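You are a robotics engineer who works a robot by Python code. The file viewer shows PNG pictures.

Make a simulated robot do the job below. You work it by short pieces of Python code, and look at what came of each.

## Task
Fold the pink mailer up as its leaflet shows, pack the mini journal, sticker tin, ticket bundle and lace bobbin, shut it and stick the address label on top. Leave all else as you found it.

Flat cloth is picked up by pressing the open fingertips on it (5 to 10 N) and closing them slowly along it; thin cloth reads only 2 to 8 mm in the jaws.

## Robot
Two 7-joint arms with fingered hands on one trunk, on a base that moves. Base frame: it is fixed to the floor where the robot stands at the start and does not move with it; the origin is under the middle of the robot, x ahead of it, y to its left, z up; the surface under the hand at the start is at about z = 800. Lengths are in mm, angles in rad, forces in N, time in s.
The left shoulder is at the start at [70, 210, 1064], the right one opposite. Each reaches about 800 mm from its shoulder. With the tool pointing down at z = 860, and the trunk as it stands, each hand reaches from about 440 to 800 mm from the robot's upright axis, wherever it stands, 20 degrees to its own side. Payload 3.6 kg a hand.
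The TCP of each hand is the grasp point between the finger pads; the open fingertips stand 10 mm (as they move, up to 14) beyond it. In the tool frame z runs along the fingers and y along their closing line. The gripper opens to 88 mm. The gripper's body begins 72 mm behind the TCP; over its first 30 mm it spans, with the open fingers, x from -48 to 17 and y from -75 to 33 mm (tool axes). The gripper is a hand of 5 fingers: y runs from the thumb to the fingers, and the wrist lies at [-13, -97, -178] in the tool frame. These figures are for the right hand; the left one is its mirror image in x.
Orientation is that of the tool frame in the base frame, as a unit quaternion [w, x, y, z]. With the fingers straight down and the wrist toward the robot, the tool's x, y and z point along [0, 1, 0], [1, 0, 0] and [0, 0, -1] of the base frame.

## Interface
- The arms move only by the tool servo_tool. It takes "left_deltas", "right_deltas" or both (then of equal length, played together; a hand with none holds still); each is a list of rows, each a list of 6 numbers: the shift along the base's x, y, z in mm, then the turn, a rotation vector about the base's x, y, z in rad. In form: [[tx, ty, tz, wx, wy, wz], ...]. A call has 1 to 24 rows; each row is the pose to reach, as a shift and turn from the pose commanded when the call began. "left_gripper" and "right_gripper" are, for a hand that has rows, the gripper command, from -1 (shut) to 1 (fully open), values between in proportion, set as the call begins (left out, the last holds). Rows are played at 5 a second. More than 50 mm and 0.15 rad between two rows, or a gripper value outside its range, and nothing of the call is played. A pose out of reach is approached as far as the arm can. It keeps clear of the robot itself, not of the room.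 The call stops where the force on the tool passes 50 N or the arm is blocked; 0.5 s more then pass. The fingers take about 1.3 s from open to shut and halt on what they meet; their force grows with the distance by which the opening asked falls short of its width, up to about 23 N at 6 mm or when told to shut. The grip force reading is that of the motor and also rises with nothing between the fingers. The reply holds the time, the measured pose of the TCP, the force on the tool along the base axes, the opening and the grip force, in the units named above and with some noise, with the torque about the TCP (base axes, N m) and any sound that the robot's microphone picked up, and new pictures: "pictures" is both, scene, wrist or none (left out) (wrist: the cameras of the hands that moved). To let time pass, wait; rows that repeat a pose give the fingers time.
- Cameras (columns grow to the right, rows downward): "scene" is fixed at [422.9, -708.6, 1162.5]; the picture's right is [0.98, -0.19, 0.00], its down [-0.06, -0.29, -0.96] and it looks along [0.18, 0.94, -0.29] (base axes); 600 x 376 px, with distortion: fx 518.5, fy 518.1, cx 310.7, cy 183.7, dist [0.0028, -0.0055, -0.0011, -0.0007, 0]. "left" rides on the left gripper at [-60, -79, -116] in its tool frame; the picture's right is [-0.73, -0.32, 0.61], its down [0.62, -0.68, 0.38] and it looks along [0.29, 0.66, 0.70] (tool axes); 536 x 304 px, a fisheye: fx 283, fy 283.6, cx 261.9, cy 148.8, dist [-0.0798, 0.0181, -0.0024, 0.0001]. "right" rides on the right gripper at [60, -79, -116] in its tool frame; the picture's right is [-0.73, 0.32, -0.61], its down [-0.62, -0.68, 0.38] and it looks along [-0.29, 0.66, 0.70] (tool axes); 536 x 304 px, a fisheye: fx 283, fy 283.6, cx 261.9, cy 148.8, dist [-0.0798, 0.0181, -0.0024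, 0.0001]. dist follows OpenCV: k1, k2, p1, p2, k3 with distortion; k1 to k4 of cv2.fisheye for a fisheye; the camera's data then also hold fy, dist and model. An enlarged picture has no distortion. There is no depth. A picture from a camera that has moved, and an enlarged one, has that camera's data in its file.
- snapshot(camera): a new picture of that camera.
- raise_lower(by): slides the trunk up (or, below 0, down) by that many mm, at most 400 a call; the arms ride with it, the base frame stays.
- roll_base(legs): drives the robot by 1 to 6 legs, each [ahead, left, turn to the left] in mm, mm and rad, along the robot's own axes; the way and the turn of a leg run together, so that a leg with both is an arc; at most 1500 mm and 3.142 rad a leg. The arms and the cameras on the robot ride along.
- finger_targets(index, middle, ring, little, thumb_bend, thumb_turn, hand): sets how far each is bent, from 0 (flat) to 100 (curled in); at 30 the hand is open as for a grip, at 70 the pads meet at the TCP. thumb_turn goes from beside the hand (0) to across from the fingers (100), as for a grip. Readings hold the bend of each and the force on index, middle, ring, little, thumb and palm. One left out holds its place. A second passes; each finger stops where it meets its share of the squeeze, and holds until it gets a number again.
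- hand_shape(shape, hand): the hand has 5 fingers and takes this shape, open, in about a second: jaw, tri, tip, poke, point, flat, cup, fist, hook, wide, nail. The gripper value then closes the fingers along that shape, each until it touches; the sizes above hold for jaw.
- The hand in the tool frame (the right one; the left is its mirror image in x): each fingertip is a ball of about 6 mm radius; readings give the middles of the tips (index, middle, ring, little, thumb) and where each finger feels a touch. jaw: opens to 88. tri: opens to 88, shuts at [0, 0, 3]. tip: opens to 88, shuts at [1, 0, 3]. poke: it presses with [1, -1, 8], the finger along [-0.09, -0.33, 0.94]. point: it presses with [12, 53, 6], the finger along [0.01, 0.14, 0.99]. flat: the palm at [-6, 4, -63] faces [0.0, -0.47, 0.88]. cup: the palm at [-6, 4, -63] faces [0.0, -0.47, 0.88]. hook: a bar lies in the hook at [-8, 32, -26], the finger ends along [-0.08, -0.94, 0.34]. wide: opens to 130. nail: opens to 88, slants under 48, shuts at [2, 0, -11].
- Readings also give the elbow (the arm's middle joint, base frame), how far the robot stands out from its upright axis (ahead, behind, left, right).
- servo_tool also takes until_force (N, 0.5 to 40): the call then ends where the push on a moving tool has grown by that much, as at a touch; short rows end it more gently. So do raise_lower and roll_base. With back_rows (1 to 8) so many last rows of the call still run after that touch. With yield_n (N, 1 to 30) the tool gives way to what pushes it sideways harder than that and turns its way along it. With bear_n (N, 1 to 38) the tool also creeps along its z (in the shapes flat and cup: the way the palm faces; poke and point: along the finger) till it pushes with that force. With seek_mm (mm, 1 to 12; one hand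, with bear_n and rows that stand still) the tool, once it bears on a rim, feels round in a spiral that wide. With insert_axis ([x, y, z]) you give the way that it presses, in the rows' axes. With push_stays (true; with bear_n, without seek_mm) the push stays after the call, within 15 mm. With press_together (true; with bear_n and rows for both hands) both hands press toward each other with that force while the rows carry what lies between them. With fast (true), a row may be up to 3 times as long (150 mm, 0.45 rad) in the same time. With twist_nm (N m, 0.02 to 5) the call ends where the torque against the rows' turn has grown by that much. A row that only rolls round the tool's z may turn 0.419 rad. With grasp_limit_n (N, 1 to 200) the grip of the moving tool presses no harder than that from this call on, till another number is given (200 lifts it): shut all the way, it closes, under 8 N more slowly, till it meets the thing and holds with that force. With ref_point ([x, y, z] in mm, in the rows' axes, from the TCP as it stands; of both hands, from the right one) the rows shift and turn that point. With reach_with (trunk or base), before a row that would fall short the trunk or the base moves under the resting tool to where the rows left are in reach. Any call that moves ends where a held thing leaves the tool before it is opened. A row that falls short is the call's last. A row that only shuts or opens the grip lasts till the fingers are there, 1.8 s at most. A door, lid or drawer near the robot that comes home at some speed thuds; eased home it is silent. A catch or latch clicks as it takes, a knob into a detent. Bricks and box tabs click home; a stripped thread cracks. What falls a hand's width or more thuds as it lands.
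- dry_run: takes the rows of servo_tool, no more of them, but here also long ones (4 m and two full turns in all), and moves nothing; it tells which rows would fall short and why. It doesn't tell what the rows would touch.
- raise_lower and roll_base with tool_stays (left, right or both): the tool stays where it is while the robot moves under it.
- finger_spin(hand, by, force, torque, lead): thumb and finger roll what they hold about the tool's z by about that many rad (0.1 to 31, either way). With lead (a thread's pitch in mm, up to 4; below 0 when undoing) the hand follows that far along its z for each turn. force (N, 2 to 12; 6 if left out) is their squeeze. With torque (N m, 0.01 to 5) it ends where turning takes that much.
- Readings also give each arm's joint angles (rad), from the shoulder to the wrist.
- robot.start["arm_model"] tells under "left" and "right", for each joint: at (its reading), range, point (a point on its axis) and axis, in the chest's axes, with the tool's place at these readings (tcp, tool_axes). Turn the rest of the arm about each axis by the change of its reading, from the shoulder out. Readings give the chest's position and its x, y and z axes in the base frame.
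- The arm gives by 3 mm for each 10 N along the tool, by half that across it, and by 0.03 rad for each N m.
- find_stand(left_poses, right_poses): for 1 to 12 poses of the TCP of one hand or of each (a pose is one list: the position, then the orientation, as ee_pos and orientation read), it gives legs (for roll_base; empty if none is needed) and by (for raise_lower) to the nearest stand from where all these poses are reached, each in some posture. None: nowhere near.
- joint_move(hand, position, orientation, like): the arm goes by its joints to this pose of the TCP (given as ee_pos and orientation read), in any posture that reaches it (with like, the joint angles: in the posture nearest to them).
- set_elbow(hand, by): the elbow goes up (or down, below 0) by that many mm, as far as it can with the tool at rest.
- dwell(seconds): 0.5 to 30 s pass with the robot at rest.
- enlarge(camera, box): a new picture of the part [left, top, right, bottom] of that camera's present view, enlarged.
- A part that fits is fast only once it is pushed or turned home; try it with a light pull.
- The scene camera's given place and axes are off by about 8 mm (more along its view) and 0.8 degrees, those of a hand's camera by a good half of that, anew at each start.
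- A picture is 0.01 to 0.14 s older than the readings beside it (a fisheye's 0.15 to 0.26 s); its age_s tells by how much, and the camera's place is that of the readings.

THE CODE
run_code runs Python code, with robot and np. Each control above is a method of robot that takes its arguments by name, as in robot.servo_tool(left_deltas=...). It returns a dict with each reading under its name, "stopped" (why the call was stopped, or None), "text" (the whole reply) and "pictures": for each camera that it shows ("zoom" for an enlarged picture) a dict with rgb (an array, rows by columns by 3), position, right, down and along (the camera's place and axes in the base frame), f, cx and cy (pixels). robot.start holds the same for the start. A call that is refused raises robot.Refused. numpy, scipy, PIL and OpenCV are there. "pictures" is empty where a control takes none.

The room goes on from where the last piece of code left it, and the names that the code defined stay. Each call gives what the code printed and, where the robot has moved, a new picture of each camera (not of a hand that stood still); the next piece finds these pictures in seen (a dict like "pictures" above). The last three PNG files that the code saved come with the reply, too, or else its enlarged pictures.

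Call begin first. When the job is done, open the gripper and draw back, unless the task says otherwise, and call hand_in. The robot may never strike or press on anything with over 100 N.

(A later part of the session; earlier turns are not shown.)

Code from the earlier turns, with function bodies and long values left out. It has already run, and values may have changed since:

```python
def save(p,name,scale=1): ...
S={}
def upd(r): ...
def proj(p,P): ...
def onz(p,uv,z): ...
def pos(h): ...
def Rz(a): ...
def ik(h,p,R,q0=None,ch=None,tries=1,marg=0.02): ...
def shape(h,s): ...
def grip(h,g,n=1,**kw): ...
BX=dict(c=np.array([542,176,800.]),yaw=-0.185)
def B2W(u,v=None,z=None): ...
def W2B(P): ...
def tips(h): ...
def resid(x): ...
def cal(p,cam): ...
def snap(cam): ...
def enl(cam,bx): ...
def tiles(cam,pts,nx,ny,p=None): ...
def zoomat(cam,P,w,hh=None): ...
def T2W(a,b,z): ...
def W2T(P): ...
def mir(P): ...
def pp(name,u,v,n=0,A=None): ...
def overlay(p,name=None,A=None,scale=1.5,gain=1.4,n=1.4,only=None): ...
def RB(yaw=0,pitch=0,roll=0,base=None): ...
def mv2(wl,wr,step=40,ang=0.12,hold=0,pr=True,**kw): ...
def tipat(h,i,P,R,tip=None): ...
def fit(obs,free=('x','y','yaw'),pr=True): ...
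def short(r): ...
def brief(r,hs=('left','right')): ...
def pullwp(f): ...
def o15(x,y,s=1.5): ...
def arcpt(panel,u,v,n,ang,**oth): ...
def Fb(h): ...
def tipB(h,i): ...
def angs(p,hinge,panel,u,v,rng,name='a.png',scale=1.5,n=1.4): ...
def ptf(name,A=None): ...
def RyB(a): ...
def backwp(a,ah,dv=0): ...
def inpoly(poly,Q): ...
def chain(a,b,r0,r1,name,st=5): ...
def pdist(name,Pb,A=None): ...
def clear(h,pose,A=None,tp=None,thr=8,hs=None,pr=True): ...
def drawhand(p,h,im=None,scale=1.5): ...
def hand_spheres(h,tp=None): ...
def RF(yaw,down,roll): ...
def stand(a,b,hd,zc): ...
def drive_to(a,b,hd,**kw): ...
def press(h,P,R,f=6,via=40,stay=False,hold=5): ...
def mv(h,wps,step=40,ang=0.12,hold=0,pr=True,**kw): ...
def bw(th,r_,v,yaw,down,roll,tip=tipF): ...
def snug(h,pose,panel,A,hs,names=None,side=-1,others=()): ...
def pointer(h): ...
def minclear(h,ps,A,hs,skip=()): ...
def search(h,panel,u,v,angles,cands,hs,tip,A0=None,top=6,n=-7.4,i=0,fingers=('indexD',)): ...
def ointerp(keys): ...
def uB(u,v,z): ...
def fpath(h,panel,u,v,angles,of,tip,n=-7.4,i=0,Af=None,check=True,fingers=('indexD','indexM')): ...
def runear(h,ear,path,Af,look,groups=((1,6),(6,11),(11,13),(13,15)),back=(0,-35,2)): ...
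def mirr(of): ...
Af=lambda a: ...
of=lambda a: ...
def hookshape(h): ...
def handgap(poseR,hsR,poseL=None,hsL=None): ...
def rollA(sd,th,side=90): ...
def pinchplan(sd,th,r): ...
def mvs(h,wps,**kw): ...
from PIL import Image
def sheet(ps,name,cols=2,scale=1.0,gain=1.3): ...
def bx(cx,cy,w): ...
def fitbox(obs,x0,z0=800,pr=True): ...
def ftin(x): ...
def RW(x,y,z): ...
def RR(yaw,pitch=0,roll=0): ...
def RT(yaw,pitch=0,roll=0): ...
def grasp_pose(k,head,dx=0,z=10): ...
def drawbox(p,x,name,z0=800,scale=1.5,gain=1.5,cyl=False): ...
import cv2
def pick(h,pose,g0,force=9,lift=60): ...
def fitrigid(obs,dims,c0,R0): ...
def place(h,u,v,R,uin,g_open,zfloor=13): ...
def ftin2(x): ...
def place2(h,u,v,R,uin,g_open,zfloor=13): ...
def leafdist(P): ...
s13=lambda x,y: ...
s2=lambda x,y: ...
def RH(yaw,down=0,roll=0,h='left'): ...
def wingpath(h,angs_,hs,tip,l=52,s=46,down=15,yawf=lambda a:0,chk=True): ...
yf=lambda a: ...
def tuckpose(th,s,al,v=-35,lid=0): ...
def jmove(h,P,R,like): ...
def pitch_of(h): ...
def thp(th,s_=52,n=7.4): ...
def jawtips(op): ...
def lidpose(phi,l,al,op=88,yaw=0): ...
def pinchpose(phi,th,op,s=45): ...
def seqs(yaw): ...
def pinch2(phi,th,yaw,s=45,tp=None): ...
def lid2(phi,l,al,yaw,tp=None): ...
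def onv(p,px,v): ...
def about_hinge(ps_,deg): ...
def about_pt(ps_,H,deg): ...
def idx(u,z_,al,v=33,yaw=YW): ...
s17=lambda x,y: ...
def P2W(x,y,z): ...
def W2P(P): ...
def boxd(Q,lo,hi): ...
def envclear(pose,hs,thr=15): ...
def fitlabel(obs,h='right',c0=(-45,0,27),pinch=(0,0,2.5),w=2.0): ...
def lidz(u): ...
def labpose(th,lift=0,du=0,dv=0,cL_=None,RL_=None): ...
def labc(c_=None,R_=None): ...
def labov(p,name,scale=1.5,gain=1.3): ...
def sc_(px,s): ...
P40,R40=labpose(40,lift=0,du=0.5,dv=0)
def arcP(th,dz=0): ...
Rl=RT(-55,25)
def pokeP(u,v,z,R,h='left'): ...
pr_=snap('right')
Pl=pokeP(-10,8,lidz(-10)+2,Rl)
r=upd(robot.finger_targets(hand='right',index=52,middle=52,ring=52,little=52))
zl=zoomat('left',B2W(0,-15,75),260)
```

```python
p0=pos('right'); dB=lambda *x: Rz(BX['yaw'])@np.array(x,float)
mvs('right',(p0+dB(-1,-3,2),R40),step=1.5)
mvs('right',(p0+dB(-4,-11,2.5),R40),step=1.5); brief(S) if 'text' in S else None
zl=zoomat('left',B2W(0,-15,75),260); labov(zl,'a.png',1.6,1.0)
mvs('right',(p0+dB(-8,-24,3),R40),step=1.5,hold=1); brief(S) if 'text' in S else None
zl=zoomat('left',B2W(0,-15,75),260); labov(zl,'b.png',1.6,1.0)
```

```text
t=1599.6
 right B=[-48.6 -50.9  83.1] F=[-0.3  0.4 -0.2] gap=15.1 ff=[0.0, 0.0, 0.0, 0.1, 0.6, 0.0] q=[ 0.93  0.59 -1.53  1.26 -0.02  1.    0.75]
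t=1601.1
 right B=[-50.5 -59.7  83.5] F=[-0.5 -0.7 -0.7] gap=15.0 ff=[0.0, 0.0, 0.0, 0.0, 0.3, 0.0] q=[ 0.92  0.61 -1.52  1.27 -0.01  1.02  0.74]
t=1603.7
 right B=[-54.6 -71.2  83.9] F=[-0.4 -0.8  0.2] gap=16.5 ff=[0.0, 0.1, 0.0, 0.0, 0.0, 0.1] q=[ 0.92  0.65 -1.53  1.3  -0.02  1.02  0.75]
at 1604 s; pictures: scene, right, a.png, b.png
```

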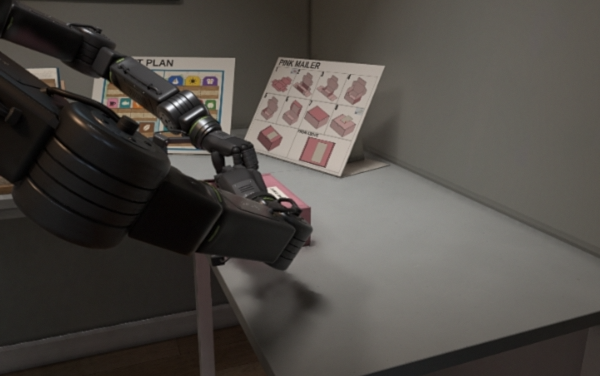

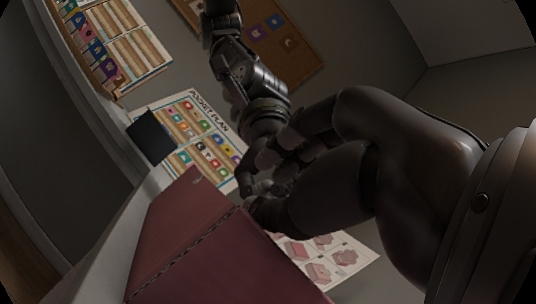

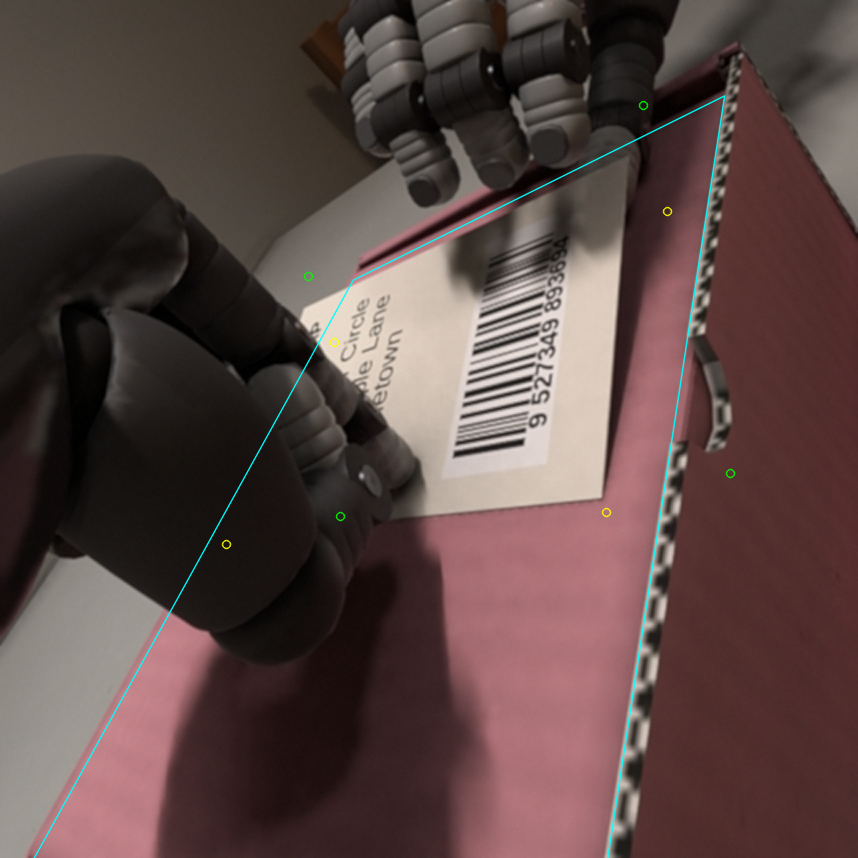

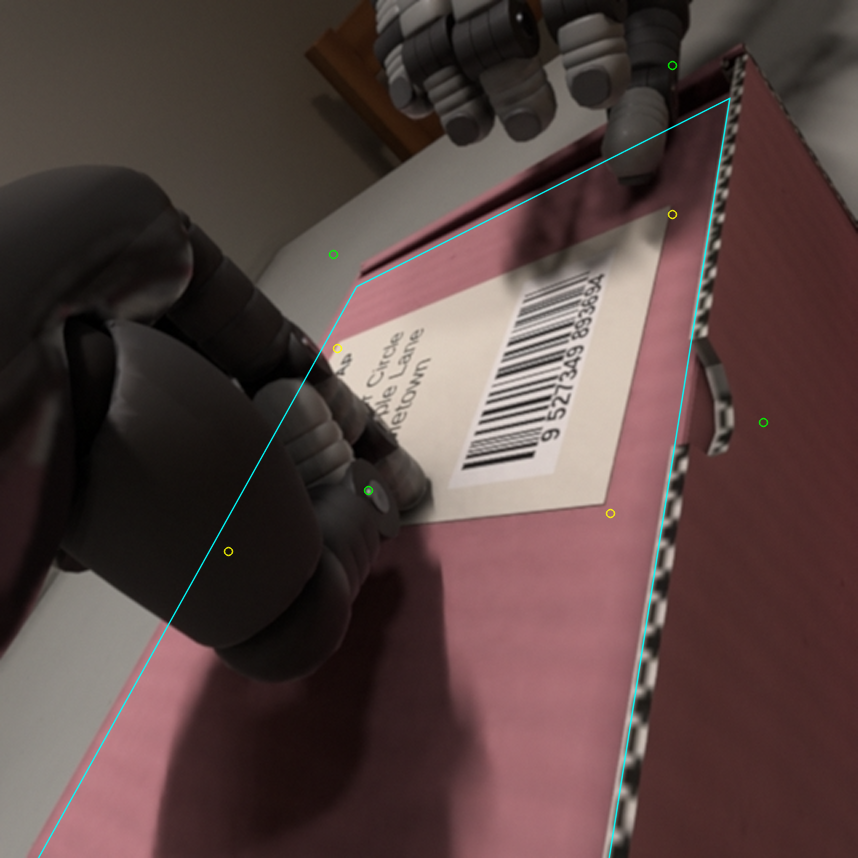

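```python
p0=pos('right')
mv('right',[(p0+dB(0,-5,40),R40),(B2W(-90,-150,200),RB(50,35))],step=30)
shape('right','jaw'); grip('right',1,grasp_limit_n=200)
def labov(p,name,scale=1.5,gain=1.3):
    im=overlay(p,None,scale=scale,gain=gain,only=['lid'],n=-1.4)
    for x in [B2W(u,v,lidz(u)) for u,v in [(-57.5,-58.2),(-57.5,17.8),(57.5,17.8),(57.5,-58.2)]]:
        uv=(proj(p,np.array(x))+0.5)*scale-0.5; cv2.circle(im,tuple(int(round(a)) for a in uv),4,(255,255,0),1,cv2.LINE_AA)
    Image.fromarray(im).save(name)
brief(upd(robot.dwell(seconds=0.5)))
zs=zoomat('scene',B2W(0,0,60),150); labov(zs,'a.png',1.6,1.2)
zr=zoomat('right',B2W(0,-10,70),230); labov(zr,'b.png',1.8,1.2)
```

```text
t=1606.4
 right B=[ -88.3 -149.7  200. ] F=[-0.1 -0.8 -0.9] gap=16.5 ff=[0.0, 0.0, 0.0, 0.0, 0.0, 0.0] q=[ 1.08  1.25 -1.48  2.36  0.21 -0.29  1.03]
t=1608.7
 left B=[-10.2  11.2  76.5] F=[-0.6  0.2  0.9] gap=0.0 ff=[1.4, 0.0, 0.0, 0.1, 0.0, 0.1] q=[ 1.12  0.87 -1.66  1.84  0.71 -0.18  0.48]
 right B=[ -89.  -150.5  200.9] F=[-0.4  0.1  0.3] gap=88.2 ff=[0.0, 0.0, 0.1, 0.0, 0.0, 0.0] q=[ 1.08  1.25 -1.48  2.36  0.22 -0.29  1.03]
at 1609 s; pictures: scene, right, a.png, b.png
```

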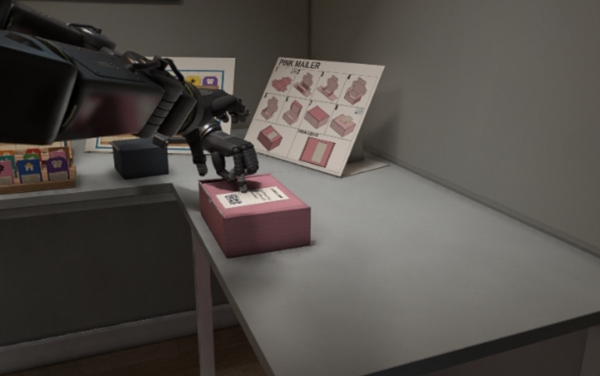

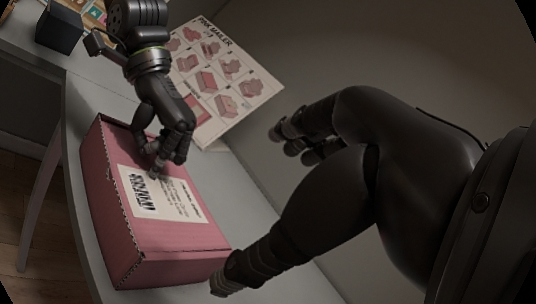

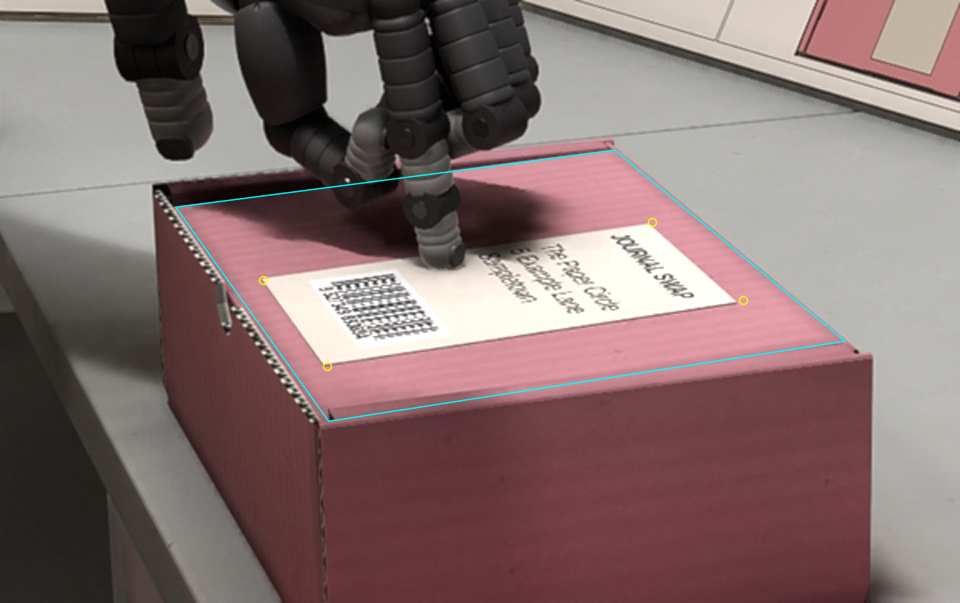

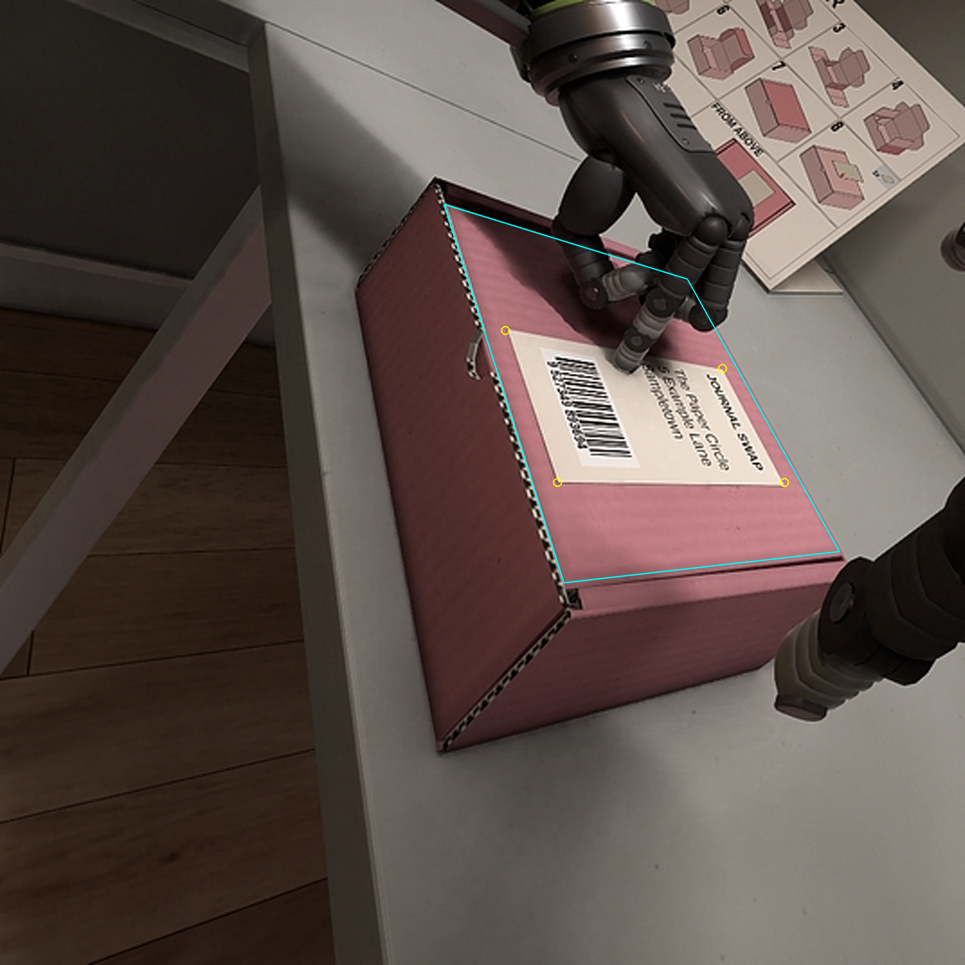

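```python
def dab(u,v,f=7,hold=7):
    P=pokeP(u,v,lidz(u)+0.5,Rl)
    mv('left',[(pos('left')+[0,0,12],Rl),(P+[0,0,12],Rl),(P+[0,0,4],Rl)],step=15,pr=False)
    mv('left',(P+[0,0,-4],Rl),step=1.5,until_force=1.5,pr=False); z0=tipB('left',0)
    r=mv('left',(pos('left'),None),hold=hold,bear_n=f,pr=False)
    print((u,v),'touch',z0,'pressed',tipB('left',0),'F',np.round(S['left_force'],1),S['left_finger forces'][0],[l for l in r['text'].split('\n') if 'sound' in l.lower() or 'click' in l.lower()])
r=mv('left',(pos('left'),None),hold=7,bear_n=5); print(tipB('left',0))
dab(0,-20,f=8,hold=10)
zs=zoomat('scene',B2W(0,0,60),150); labov(zs,'a.png',1.6,1.2)
```

```text
t=1610.5
 left B=[-10.   11.1  76.5] F=[-0.5  0.2  3.6] gap=0.0 ff=[4.5, 0.0, 0.0, 0.0, 0.0, 0.0] q=[ 1.12  0.87 -1.66  1.84  0.71 -0.18  0.48]
[-10.2   8.   74.2]
(0, -20) touch [  0.8 -19.   75.4] pressed [  1.2 -18.6  75. ] F [-1.   0.1  7.4] 7.7 []
at 1616 s; pictures: scene, left, a.png
```

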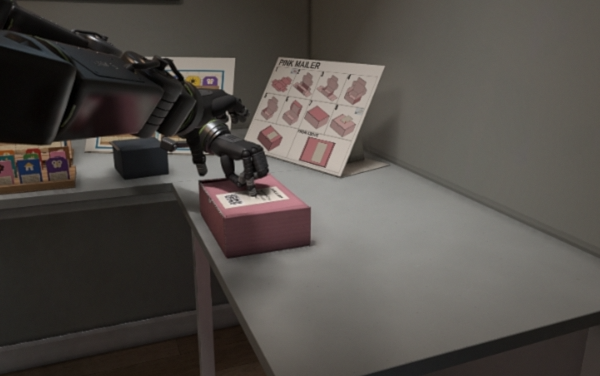

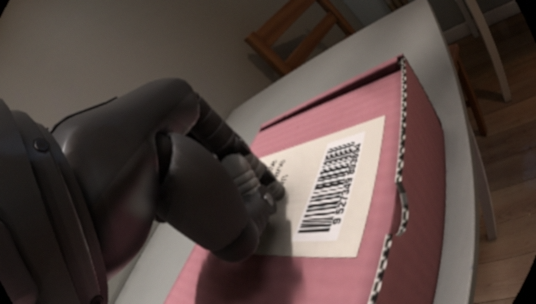

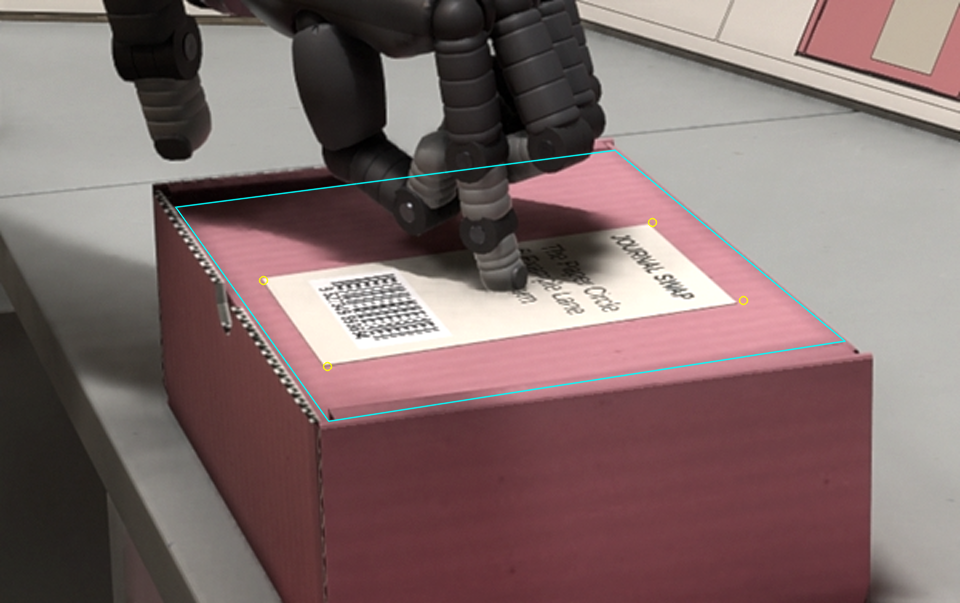

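```python
mv('left',(pos('left')+[0,0,15],Rl),step=8,pr=False)
mv('right',(B2W(-50,-230,220),RB(50,35)),step=30)
for u,v in [(46,7),(46,-20),(46,-47),(0,-47),(-46,-47),(-46,-20),(-46,7),(0,7),(23,-20),(-23,-20)]:
    dab(u,v,f=7,hold=7)
mv('left',(pos('left')+[0,0,25],Rl),step=10,pr=False)
zs=zoomat('scene',B2W(0,0,60),150); labov(zs,'a.png',1.6,1.2)
```

```text
t=1619.6
 right B=[ -50.  -228.9  221.8] F=[-0.1  0.6  0.1] gap=88.2 ff=[0.1, 0.1, 0.1, 0.0, 0.1, 0.0] q=[ 1.99  1.34 -2.36  2.17  0.63  0.08  0.77]
(46, 7) touch [46.8  5.2 77.3] pressed [46.   6.8 74.4] F [1.8 0.2 6.3] 6.6 []
(46, -20) touch [ 43.5 -19.9  76.8] pressed [ 46.4 -21.   77.2] F [-1.   0.7  7.3] 7.2 []
(46, -47) touch [ 46.1 -45.2  76.1] pressed [ 45.5 -45.4  74.9] F [-1.6  0.3  6.4] 6.3 []
(0, -47) touch [  2.2 -48.4  74.4] pressed [  0.2 -47.5  73.1] F [-2.   0.8  6.7] 6.5 []
(-46, -47) touch [-44.3 -47.3  73.2] pressed [-44.7 -48.1  73.3] F [-0.8 -1.6  6. ] 6.6 []
(-46, -20) touch [-44.7 -19.5  72.2] pressed [-46.4 -17.5  73. ] F [-0.3  0.5  6.7] 6.6 []
(-46, 7) touch [-45.1   5.9  73.4] pressed [-44.5   6.   72.1] F [-0.4 -0.2  6.6] 6.7 []
(0, 7) touch [-0.6  8.6 74.8] pressed [-0.3  8.5 74.4] F [-1.1  0.7  6.8] 7.0 []
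(23, -20) touch [ 22.4 -18.7  77.9] pressed [ 22.9 -18.8  74.6] F [-1.7  1.   6.1] 5.9 []
(-23, -20) touch [-22.9 -22.1  74.2] pressed [-22.6 -19.4  72.7] F [-1.4  1.2  6.5] 6.4 []
at 1670 s; pictures: scene, right, left, a.png
```

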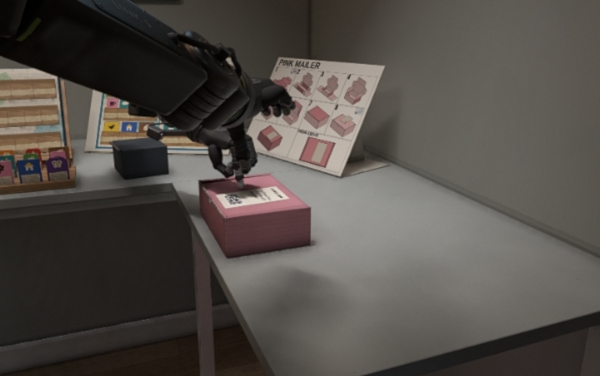

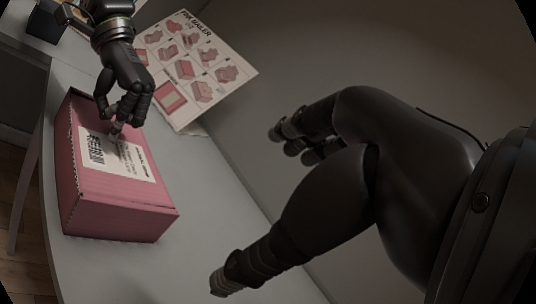

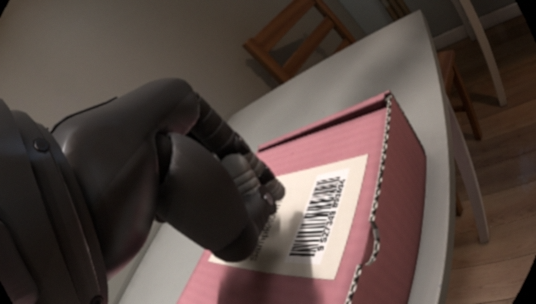

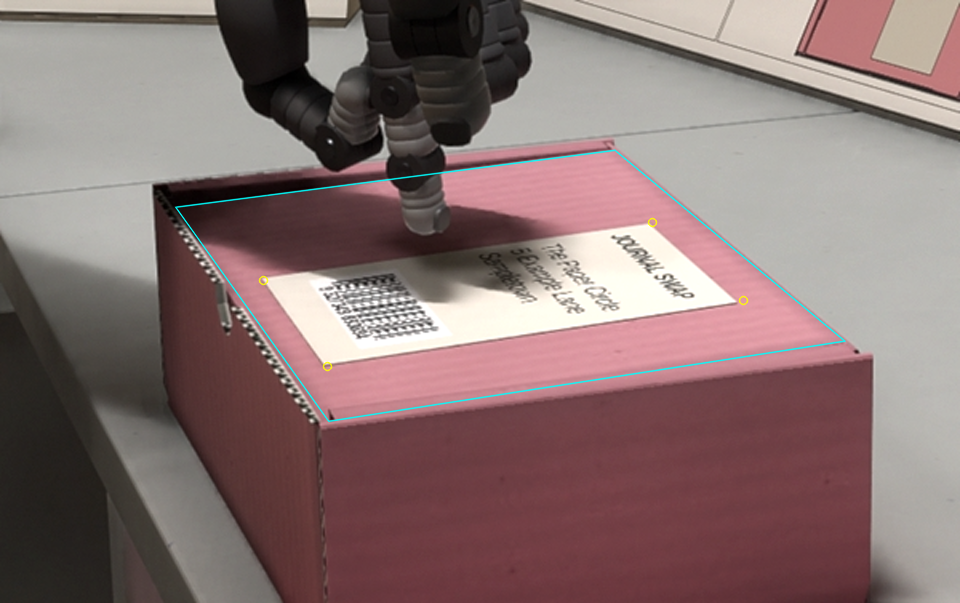

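```python
mv('left',(pokeP(0,-5,lidz(0)+25,Rl),Rl),step=15,pr=False)
shape('right','poke'); Rr=RB(55,25)
Pr=pokeP(0,-82,lidz(0),Rr,'right')
print(handgap((Pr,Rr),hand_spheres('right'),(pokeP(0,-5,lidz(0),Rl),Rl),hand_spheres('left')), ik('right',Pr,Rr)); clear('right',(Pr,Rr),hs=hand_spheres('right'),thr=12)
```

```text
(58, 'palm', 'palm') (np.float64(0.0), array([ 0.97,  0.77, -1.45,  1.78,  0.91, -0.3 ,  0.19]))
{'lid/indexD': 0.6, 'wingR/indexD': 9.4}
at 1672 s; pictures: scene, right, left
```

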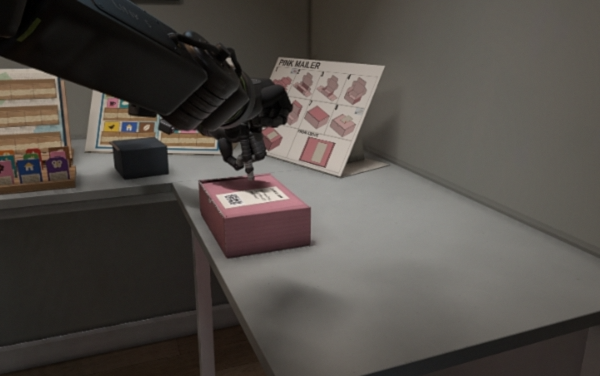

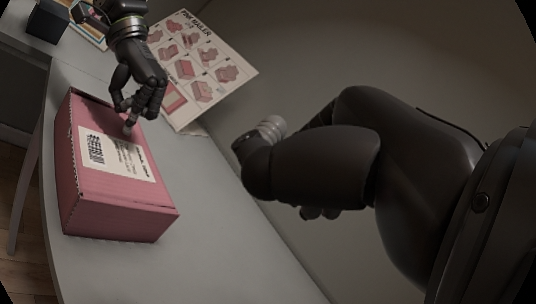

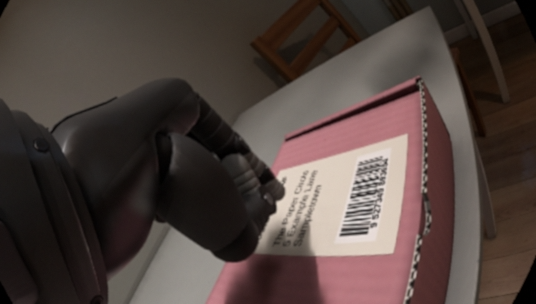

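```python
mv('right',[(Pr+dB(0,-30,70),Rr),(Pr+[0,0,20],Rr),(Pr+[0,0,5],Rr)],step=25,pr=False)
mv('right',(Pr+[0,0,-4],Rr),step=1.5,until_force=1.5,pr=False)
mv('right',(pos('right'),None),hold=6,bear_n=6,push_stays=True)
dab(0,-12,f=2.5,hold=4)
z1=zoomat('right',B2W(-20,-20,70),200)
r=mv('left',(pos('left')+dB(0,7,0),Rl),step=1,bear_n=2.5,hold=1); print(tipB('left',0)); brief(r)
z2=zoomat('right',B2W(-20,-20,70),200)
mv('left',(pos('left')+[0,0,25],Rl),step=6,pr=False)
labov(z1,'a.png',1.6,1.2); labov(z2,'b.png',1.6,1.2)
```

```text
t=1678.2
 right B=[ -3.  -86.8  75.6] F=[1.3 0.5 5.1] gap=0.2 ff=[5.5, 0.0, 0.0, 0.0, 0.0, 0.0] q=[ 1.18  0.78 -1.73  1.78  0.5  -0.17  0.73]
(0, -12) touch [ -0.2 -11.9  75.8] pressed [ -1.8 -12.7  74.6] F [-0.1  0.   1.6] 1.2 []
t=1685.6
 left B=[ 0.8 -3.9 75.8] F=[-0.  -0.6  1.4] gap=0.0 ff=[1.7, 0.0, 0.0, 0.0, 0.1, 0.1] q=[ 1.07  0.82 -1.58  1.79  0.8  -0.22  0.38]
[-1.  -4.9 73.7]
t=1685.6
 left B=[ 0.8 -3.9 75.8] F=[-0.  -0.6  1.4] gap=0.0 ff=[1.7, 0.0, 0.0, 0.0, 0.1, 0.1] q=[ 1.07  0.82 -1.58  1.79  0.8  -0.22  0.38]
 right B=[ -2.1 -87.8  75.7] F=[-2.2 -1.8  6.2] gap=0.2 ff=[6.0, 0.0, 0.0, 0.1, 0.0, 0.0] q=[ 1.18  0.78 -1.73  1.78  0.5  -0.17  0.73]
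at 1687 s; pictures: scene, right, left, a.png, b.png
```

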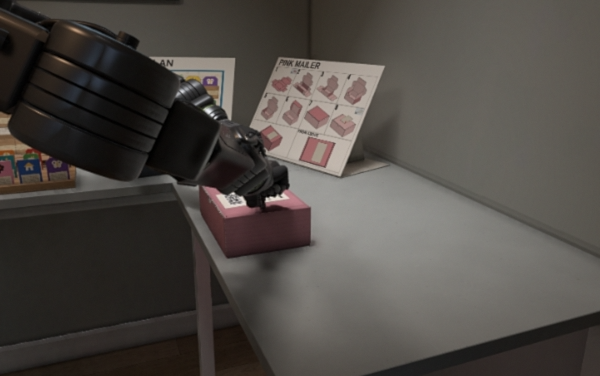

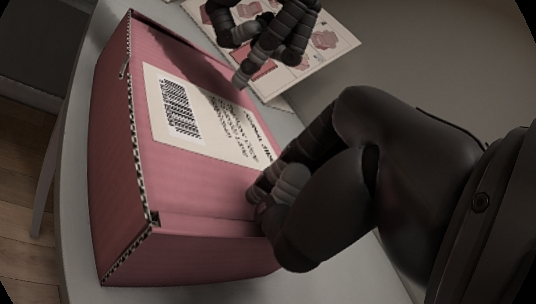

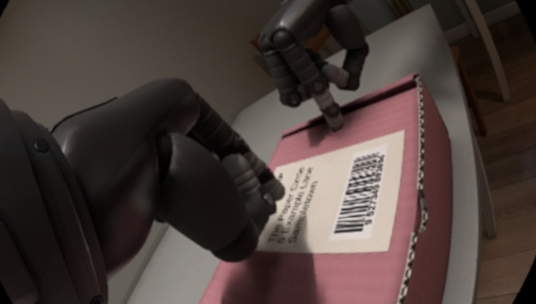

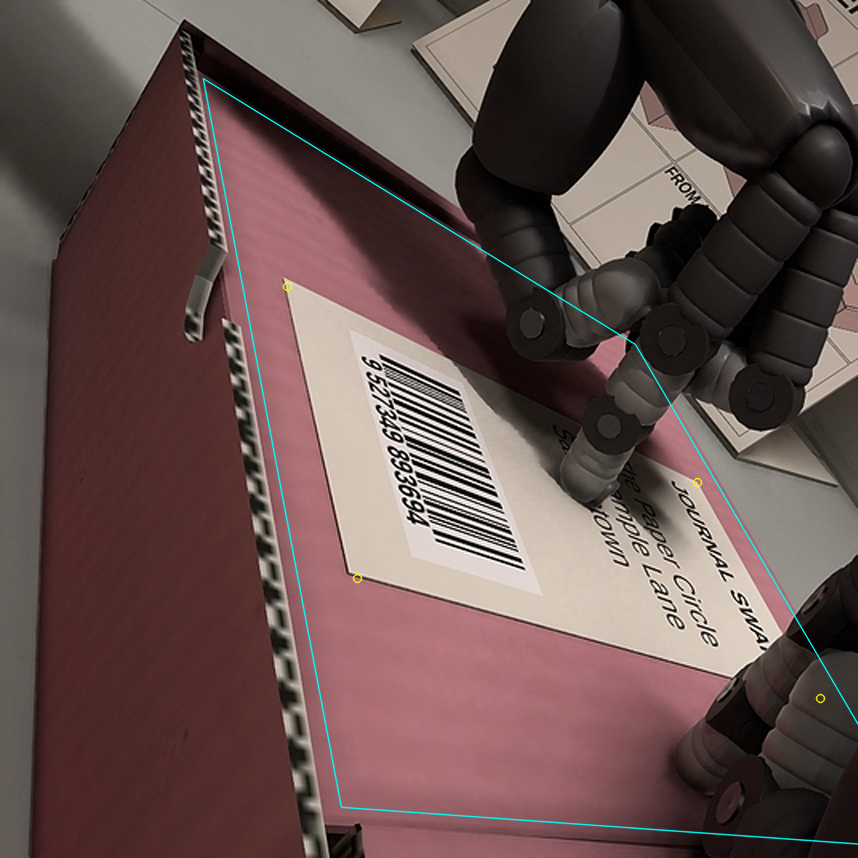

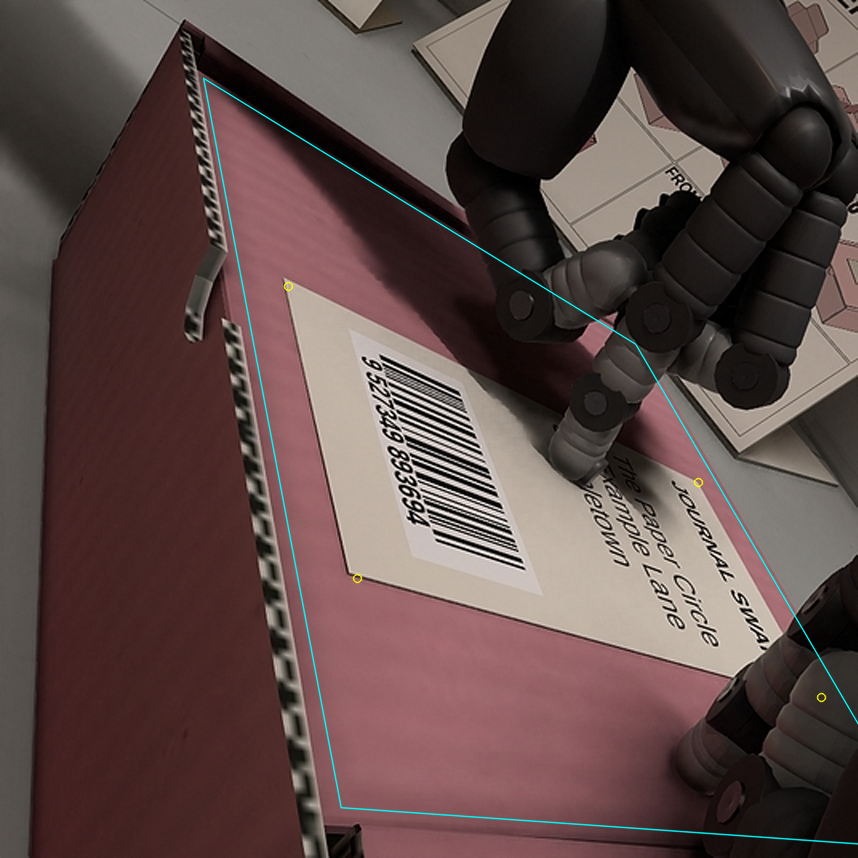

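```python
mv('right',(pos('right')+[0,0,25],Rr),step=6,pr=False)
mv('right',[(pos('right')+dB(-10,-30,50),Rr),(B2W(-70,-210,240),RB(50,35))],step=30)
mv('left',[(pos('left')+dB(-10,30,60),Rl),(T2W(-30,330,270),Rl)],step=30)
shape('right','jaw'); shape('left','jaw'); grip('right',1); grip('left',1)
r=upd(robot.dwell(seconds=8)); brief(r); print(np.round(W2T(S['left_elbow'])),np.round(W2T(S['right_elbow'])))
zs=zoomat('scene',B2W(0,0,45),160); save(zs,'a.png',1.6)
zr=zoomat('right',B2W(0,-10,50),200); save(zr,'b.png',1.8)
zl=zoomat('left',B2W(0,0,50),220); save(zl,'c.png',1.8)
```

```text
t=1690.9
 right B=[ -70.7 -211.6  238.9] F=[0.6 0.9 0.3] gap=0.2 ff=[0.0, 0.0, 0.1, 0.1, 0.1, 0.0] q=[ 2.02  1.38 -2.33  2.29  0.89 -0.02  0.54]
t=1693.7
 left B=[-117.   171.1  270.7] F=[-0.   0.4 -0.2] gap=0.0 ff=[0.0, 0.0, 0.0, 0.0, 0.0, 0.0] q=[ 1.59  1.67 -1.63  2.33  2.07 -0.54 -0.61]
t=1704.6
 left B=[-117.1  171.3  270.8] F=[ 0.2  0.1 -0.2] gap=81.0 ff=[0.1, 0.1, 0.0, 0.0, 0.0, 0.0] q=[ 1.59  1.67 -1.63  2.33  2.07 -0.54 -0.61]
 right B=[ -70.6 -211.7  239. ] F=[-0.5  0.  -0.6] gap=85.6 ff=[0.1, 0.0, 0.0, 0.0, 0.0, 0.1] q=[ 2.01  1.38 -2.32  2.28  0.89 -0.02  0.54]
[-359.  629.  403.] [-281. -398.  415.]
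at 1706 s; pictures: scene, right, left, a.png, b.png, c.png
```

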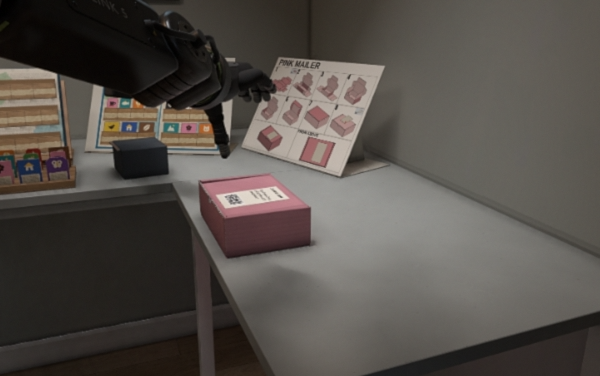

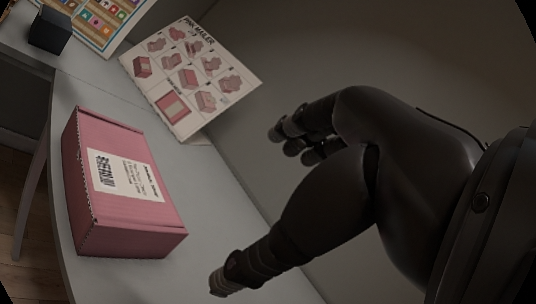

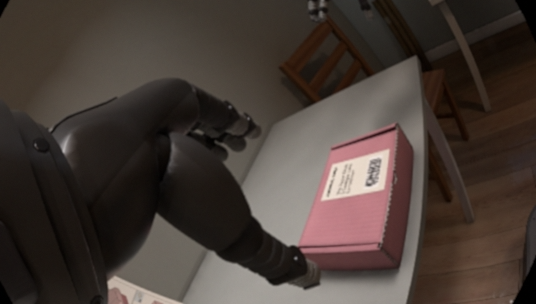

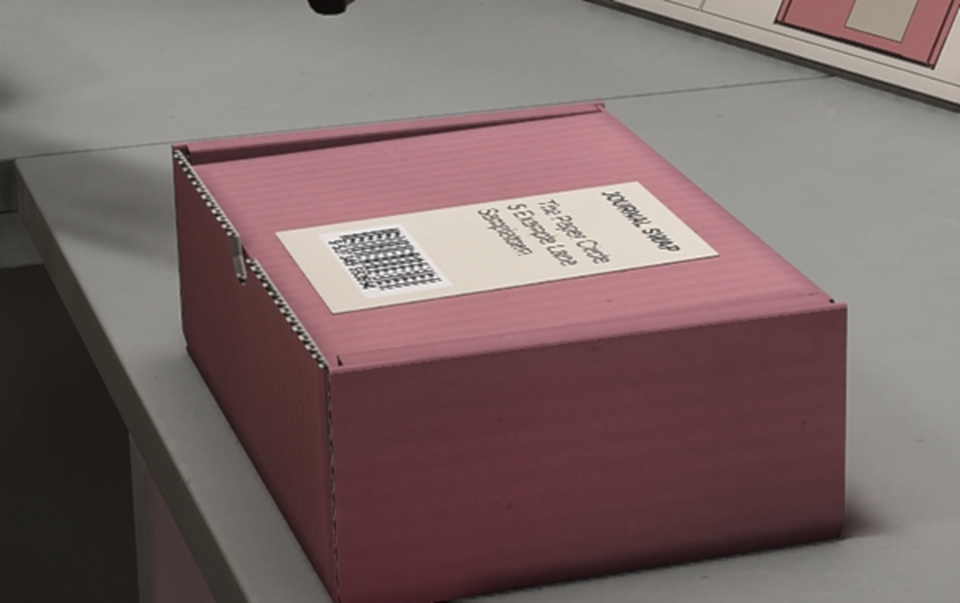

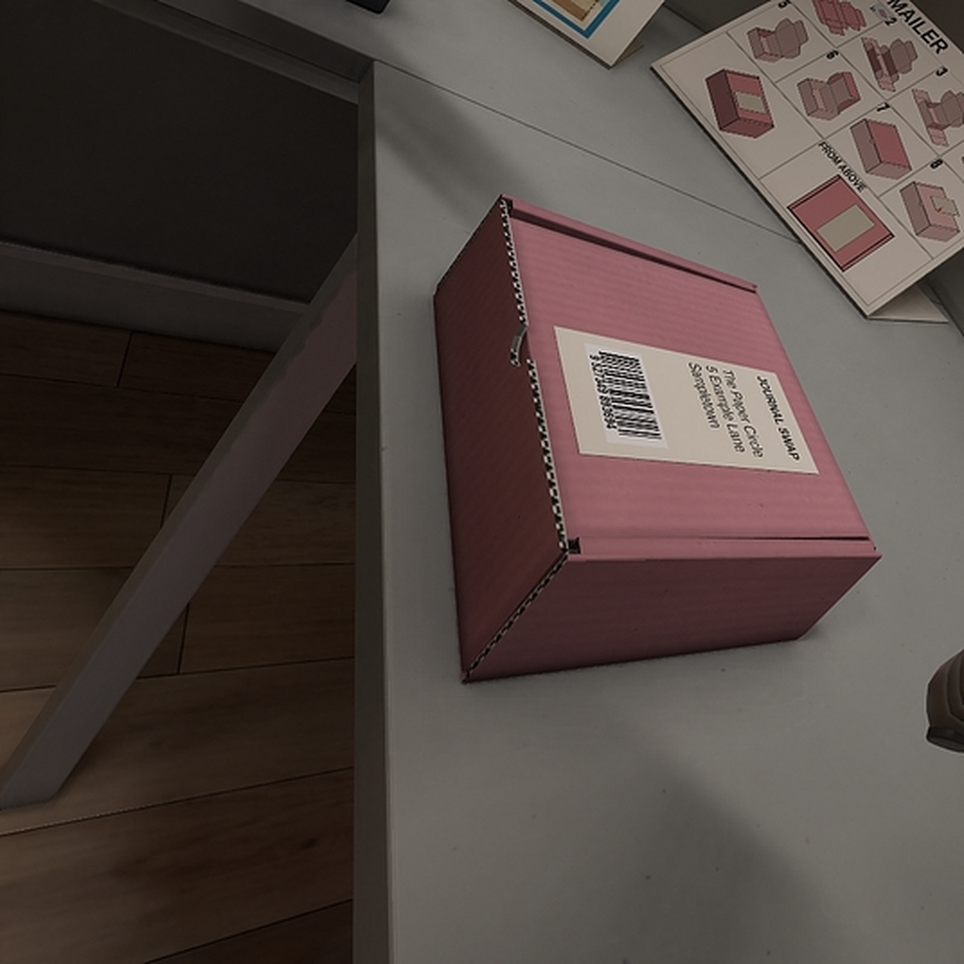

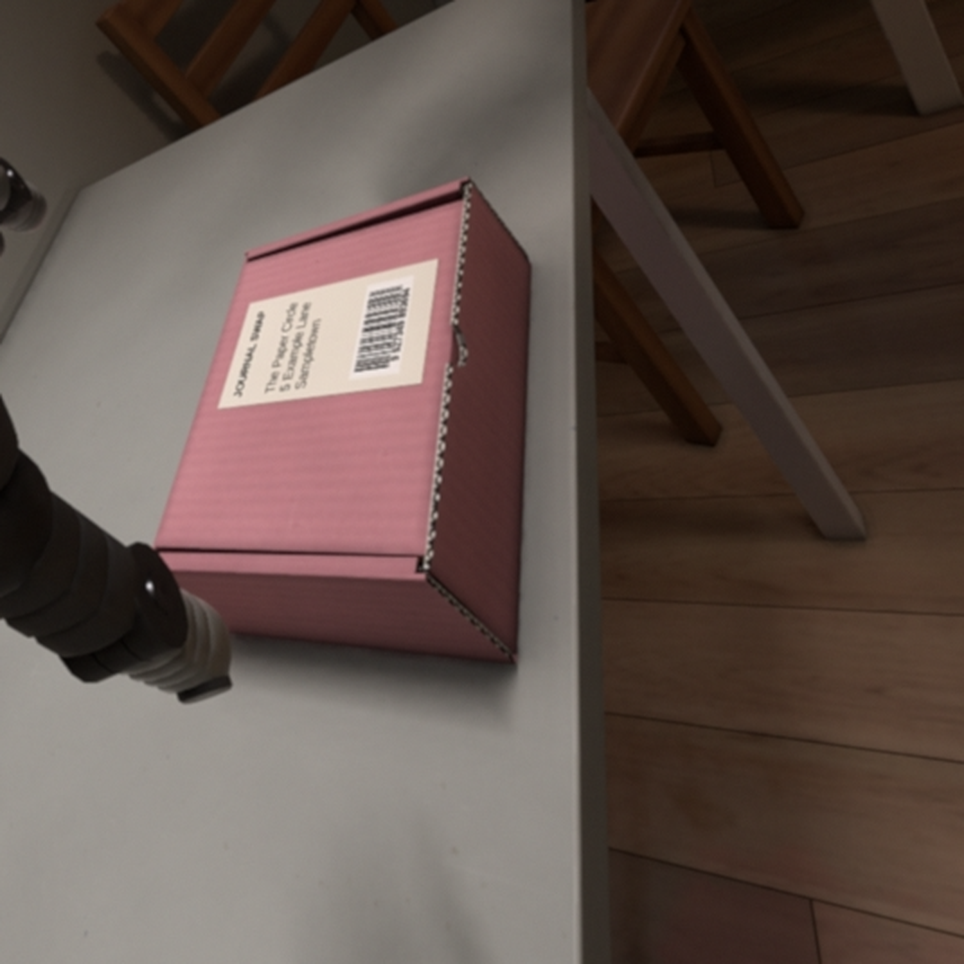

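```python
r=upd(robot.raise_lower(by=120)); brief(r)
s0=robot.start['pictures']['scene']['rgb']; s1=snap('scene')['rgb']
Image.fromarray(np.clip(np.vstack([s0,s1])*1.3,0,255).astype('uint8')).resize((1020,1278),Image.LANCZOS).save('a.png')
zf2=enl('scene',[238,52,398,182]); save(zf2,'b.png',1.7)
```

```text
t=1709.7
 left B=[-116.7  171.4  389.8] F=[0.4 0.  0.2] gap=81.0 ff=[0.0, 0.0, 0.0, 0.1, 0.1, 0.0] q=[ 1.7   1.68 -1.73  2.33  2.06 -0.55 -0.6 ]
 right B=[ -71.  -211.5  358.2] F=[-0.  -0.1  0.3] gap=85.6 ff=[0.1, 0.1, 0.1, 0.0, 0.1, 0.1] q=[ 2.05  1.37 -2.36  2.28  0.55 -0.02  0.88]
at 1711 s; pictures: scene, right, left, a.png, b.png
```

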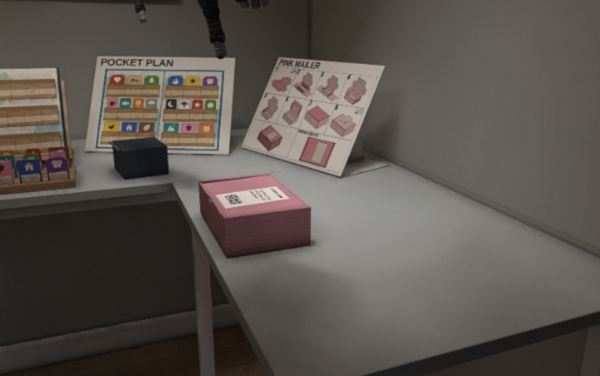

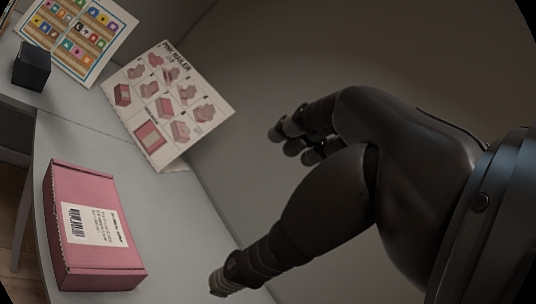

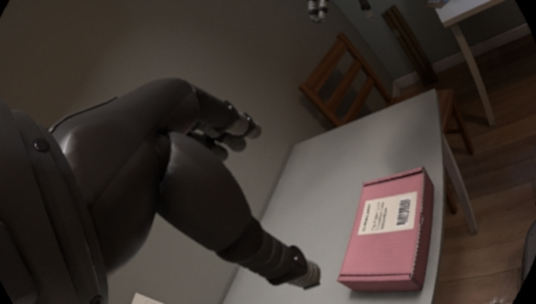

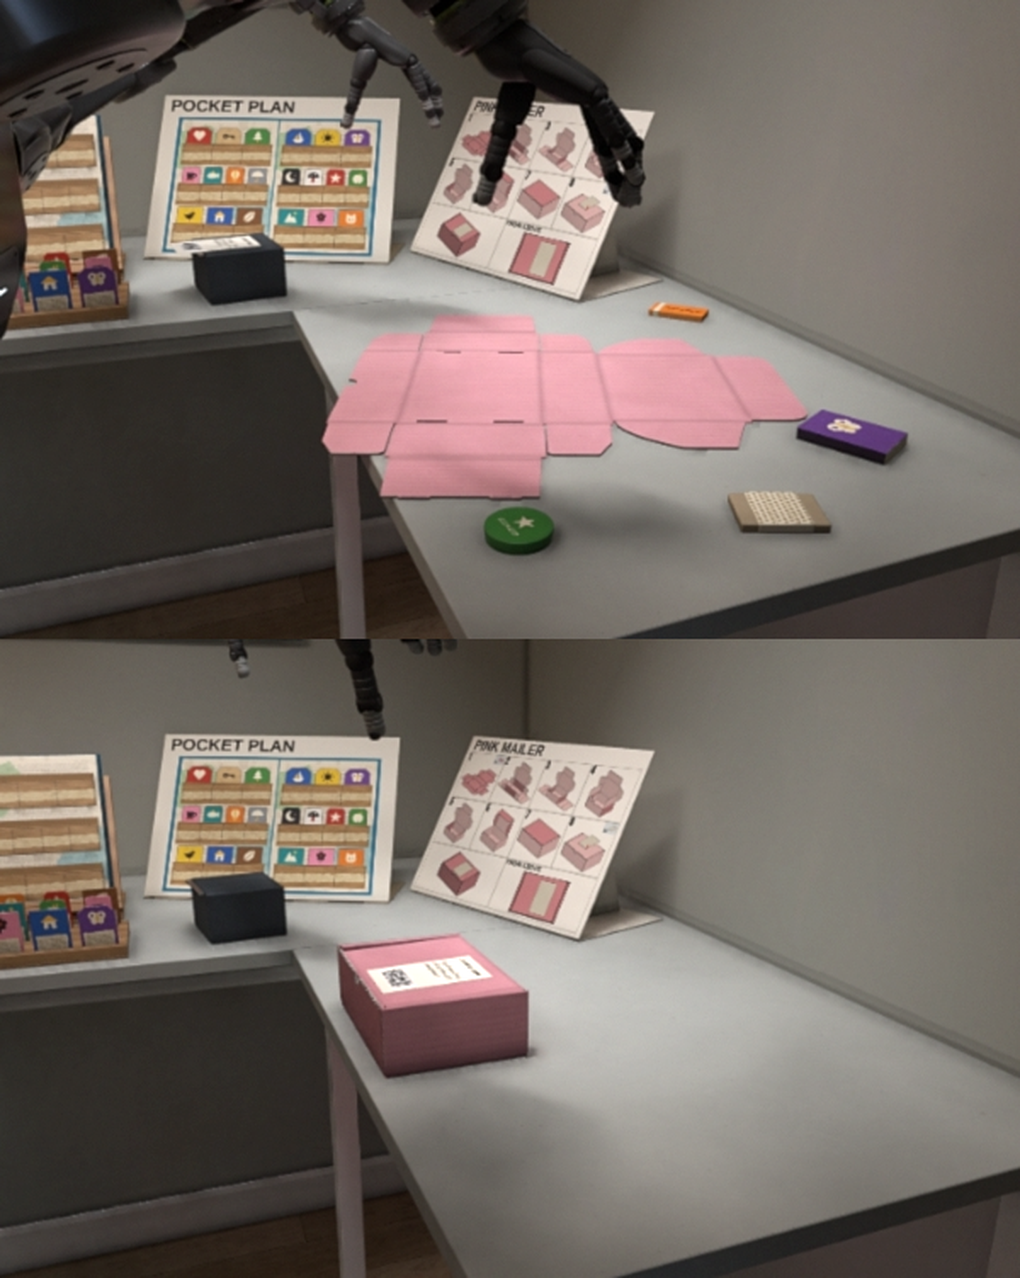

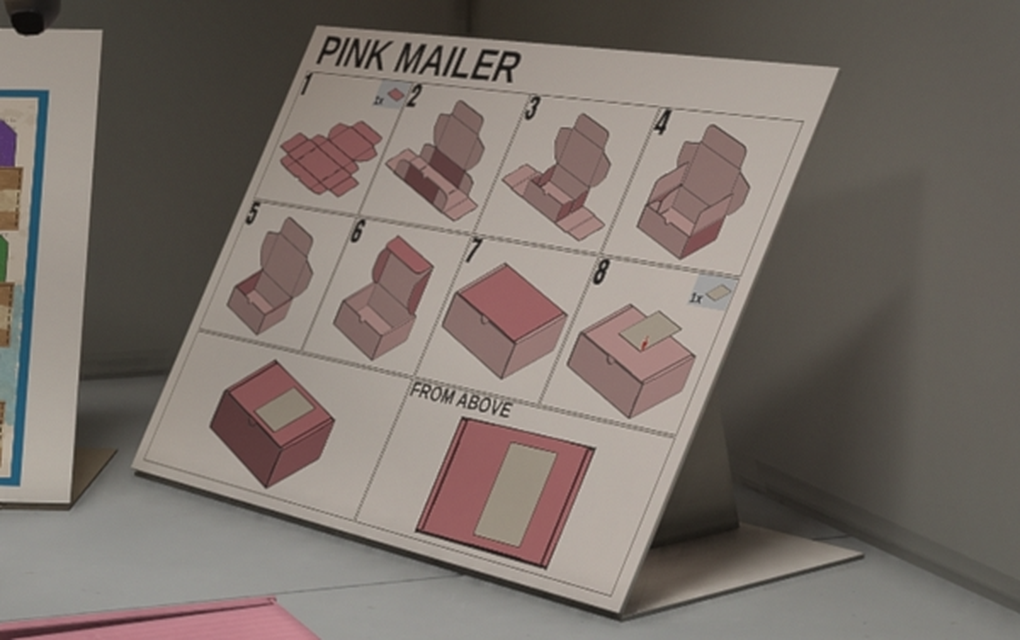

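Request:
hand_in()

```text
Handed in.
```

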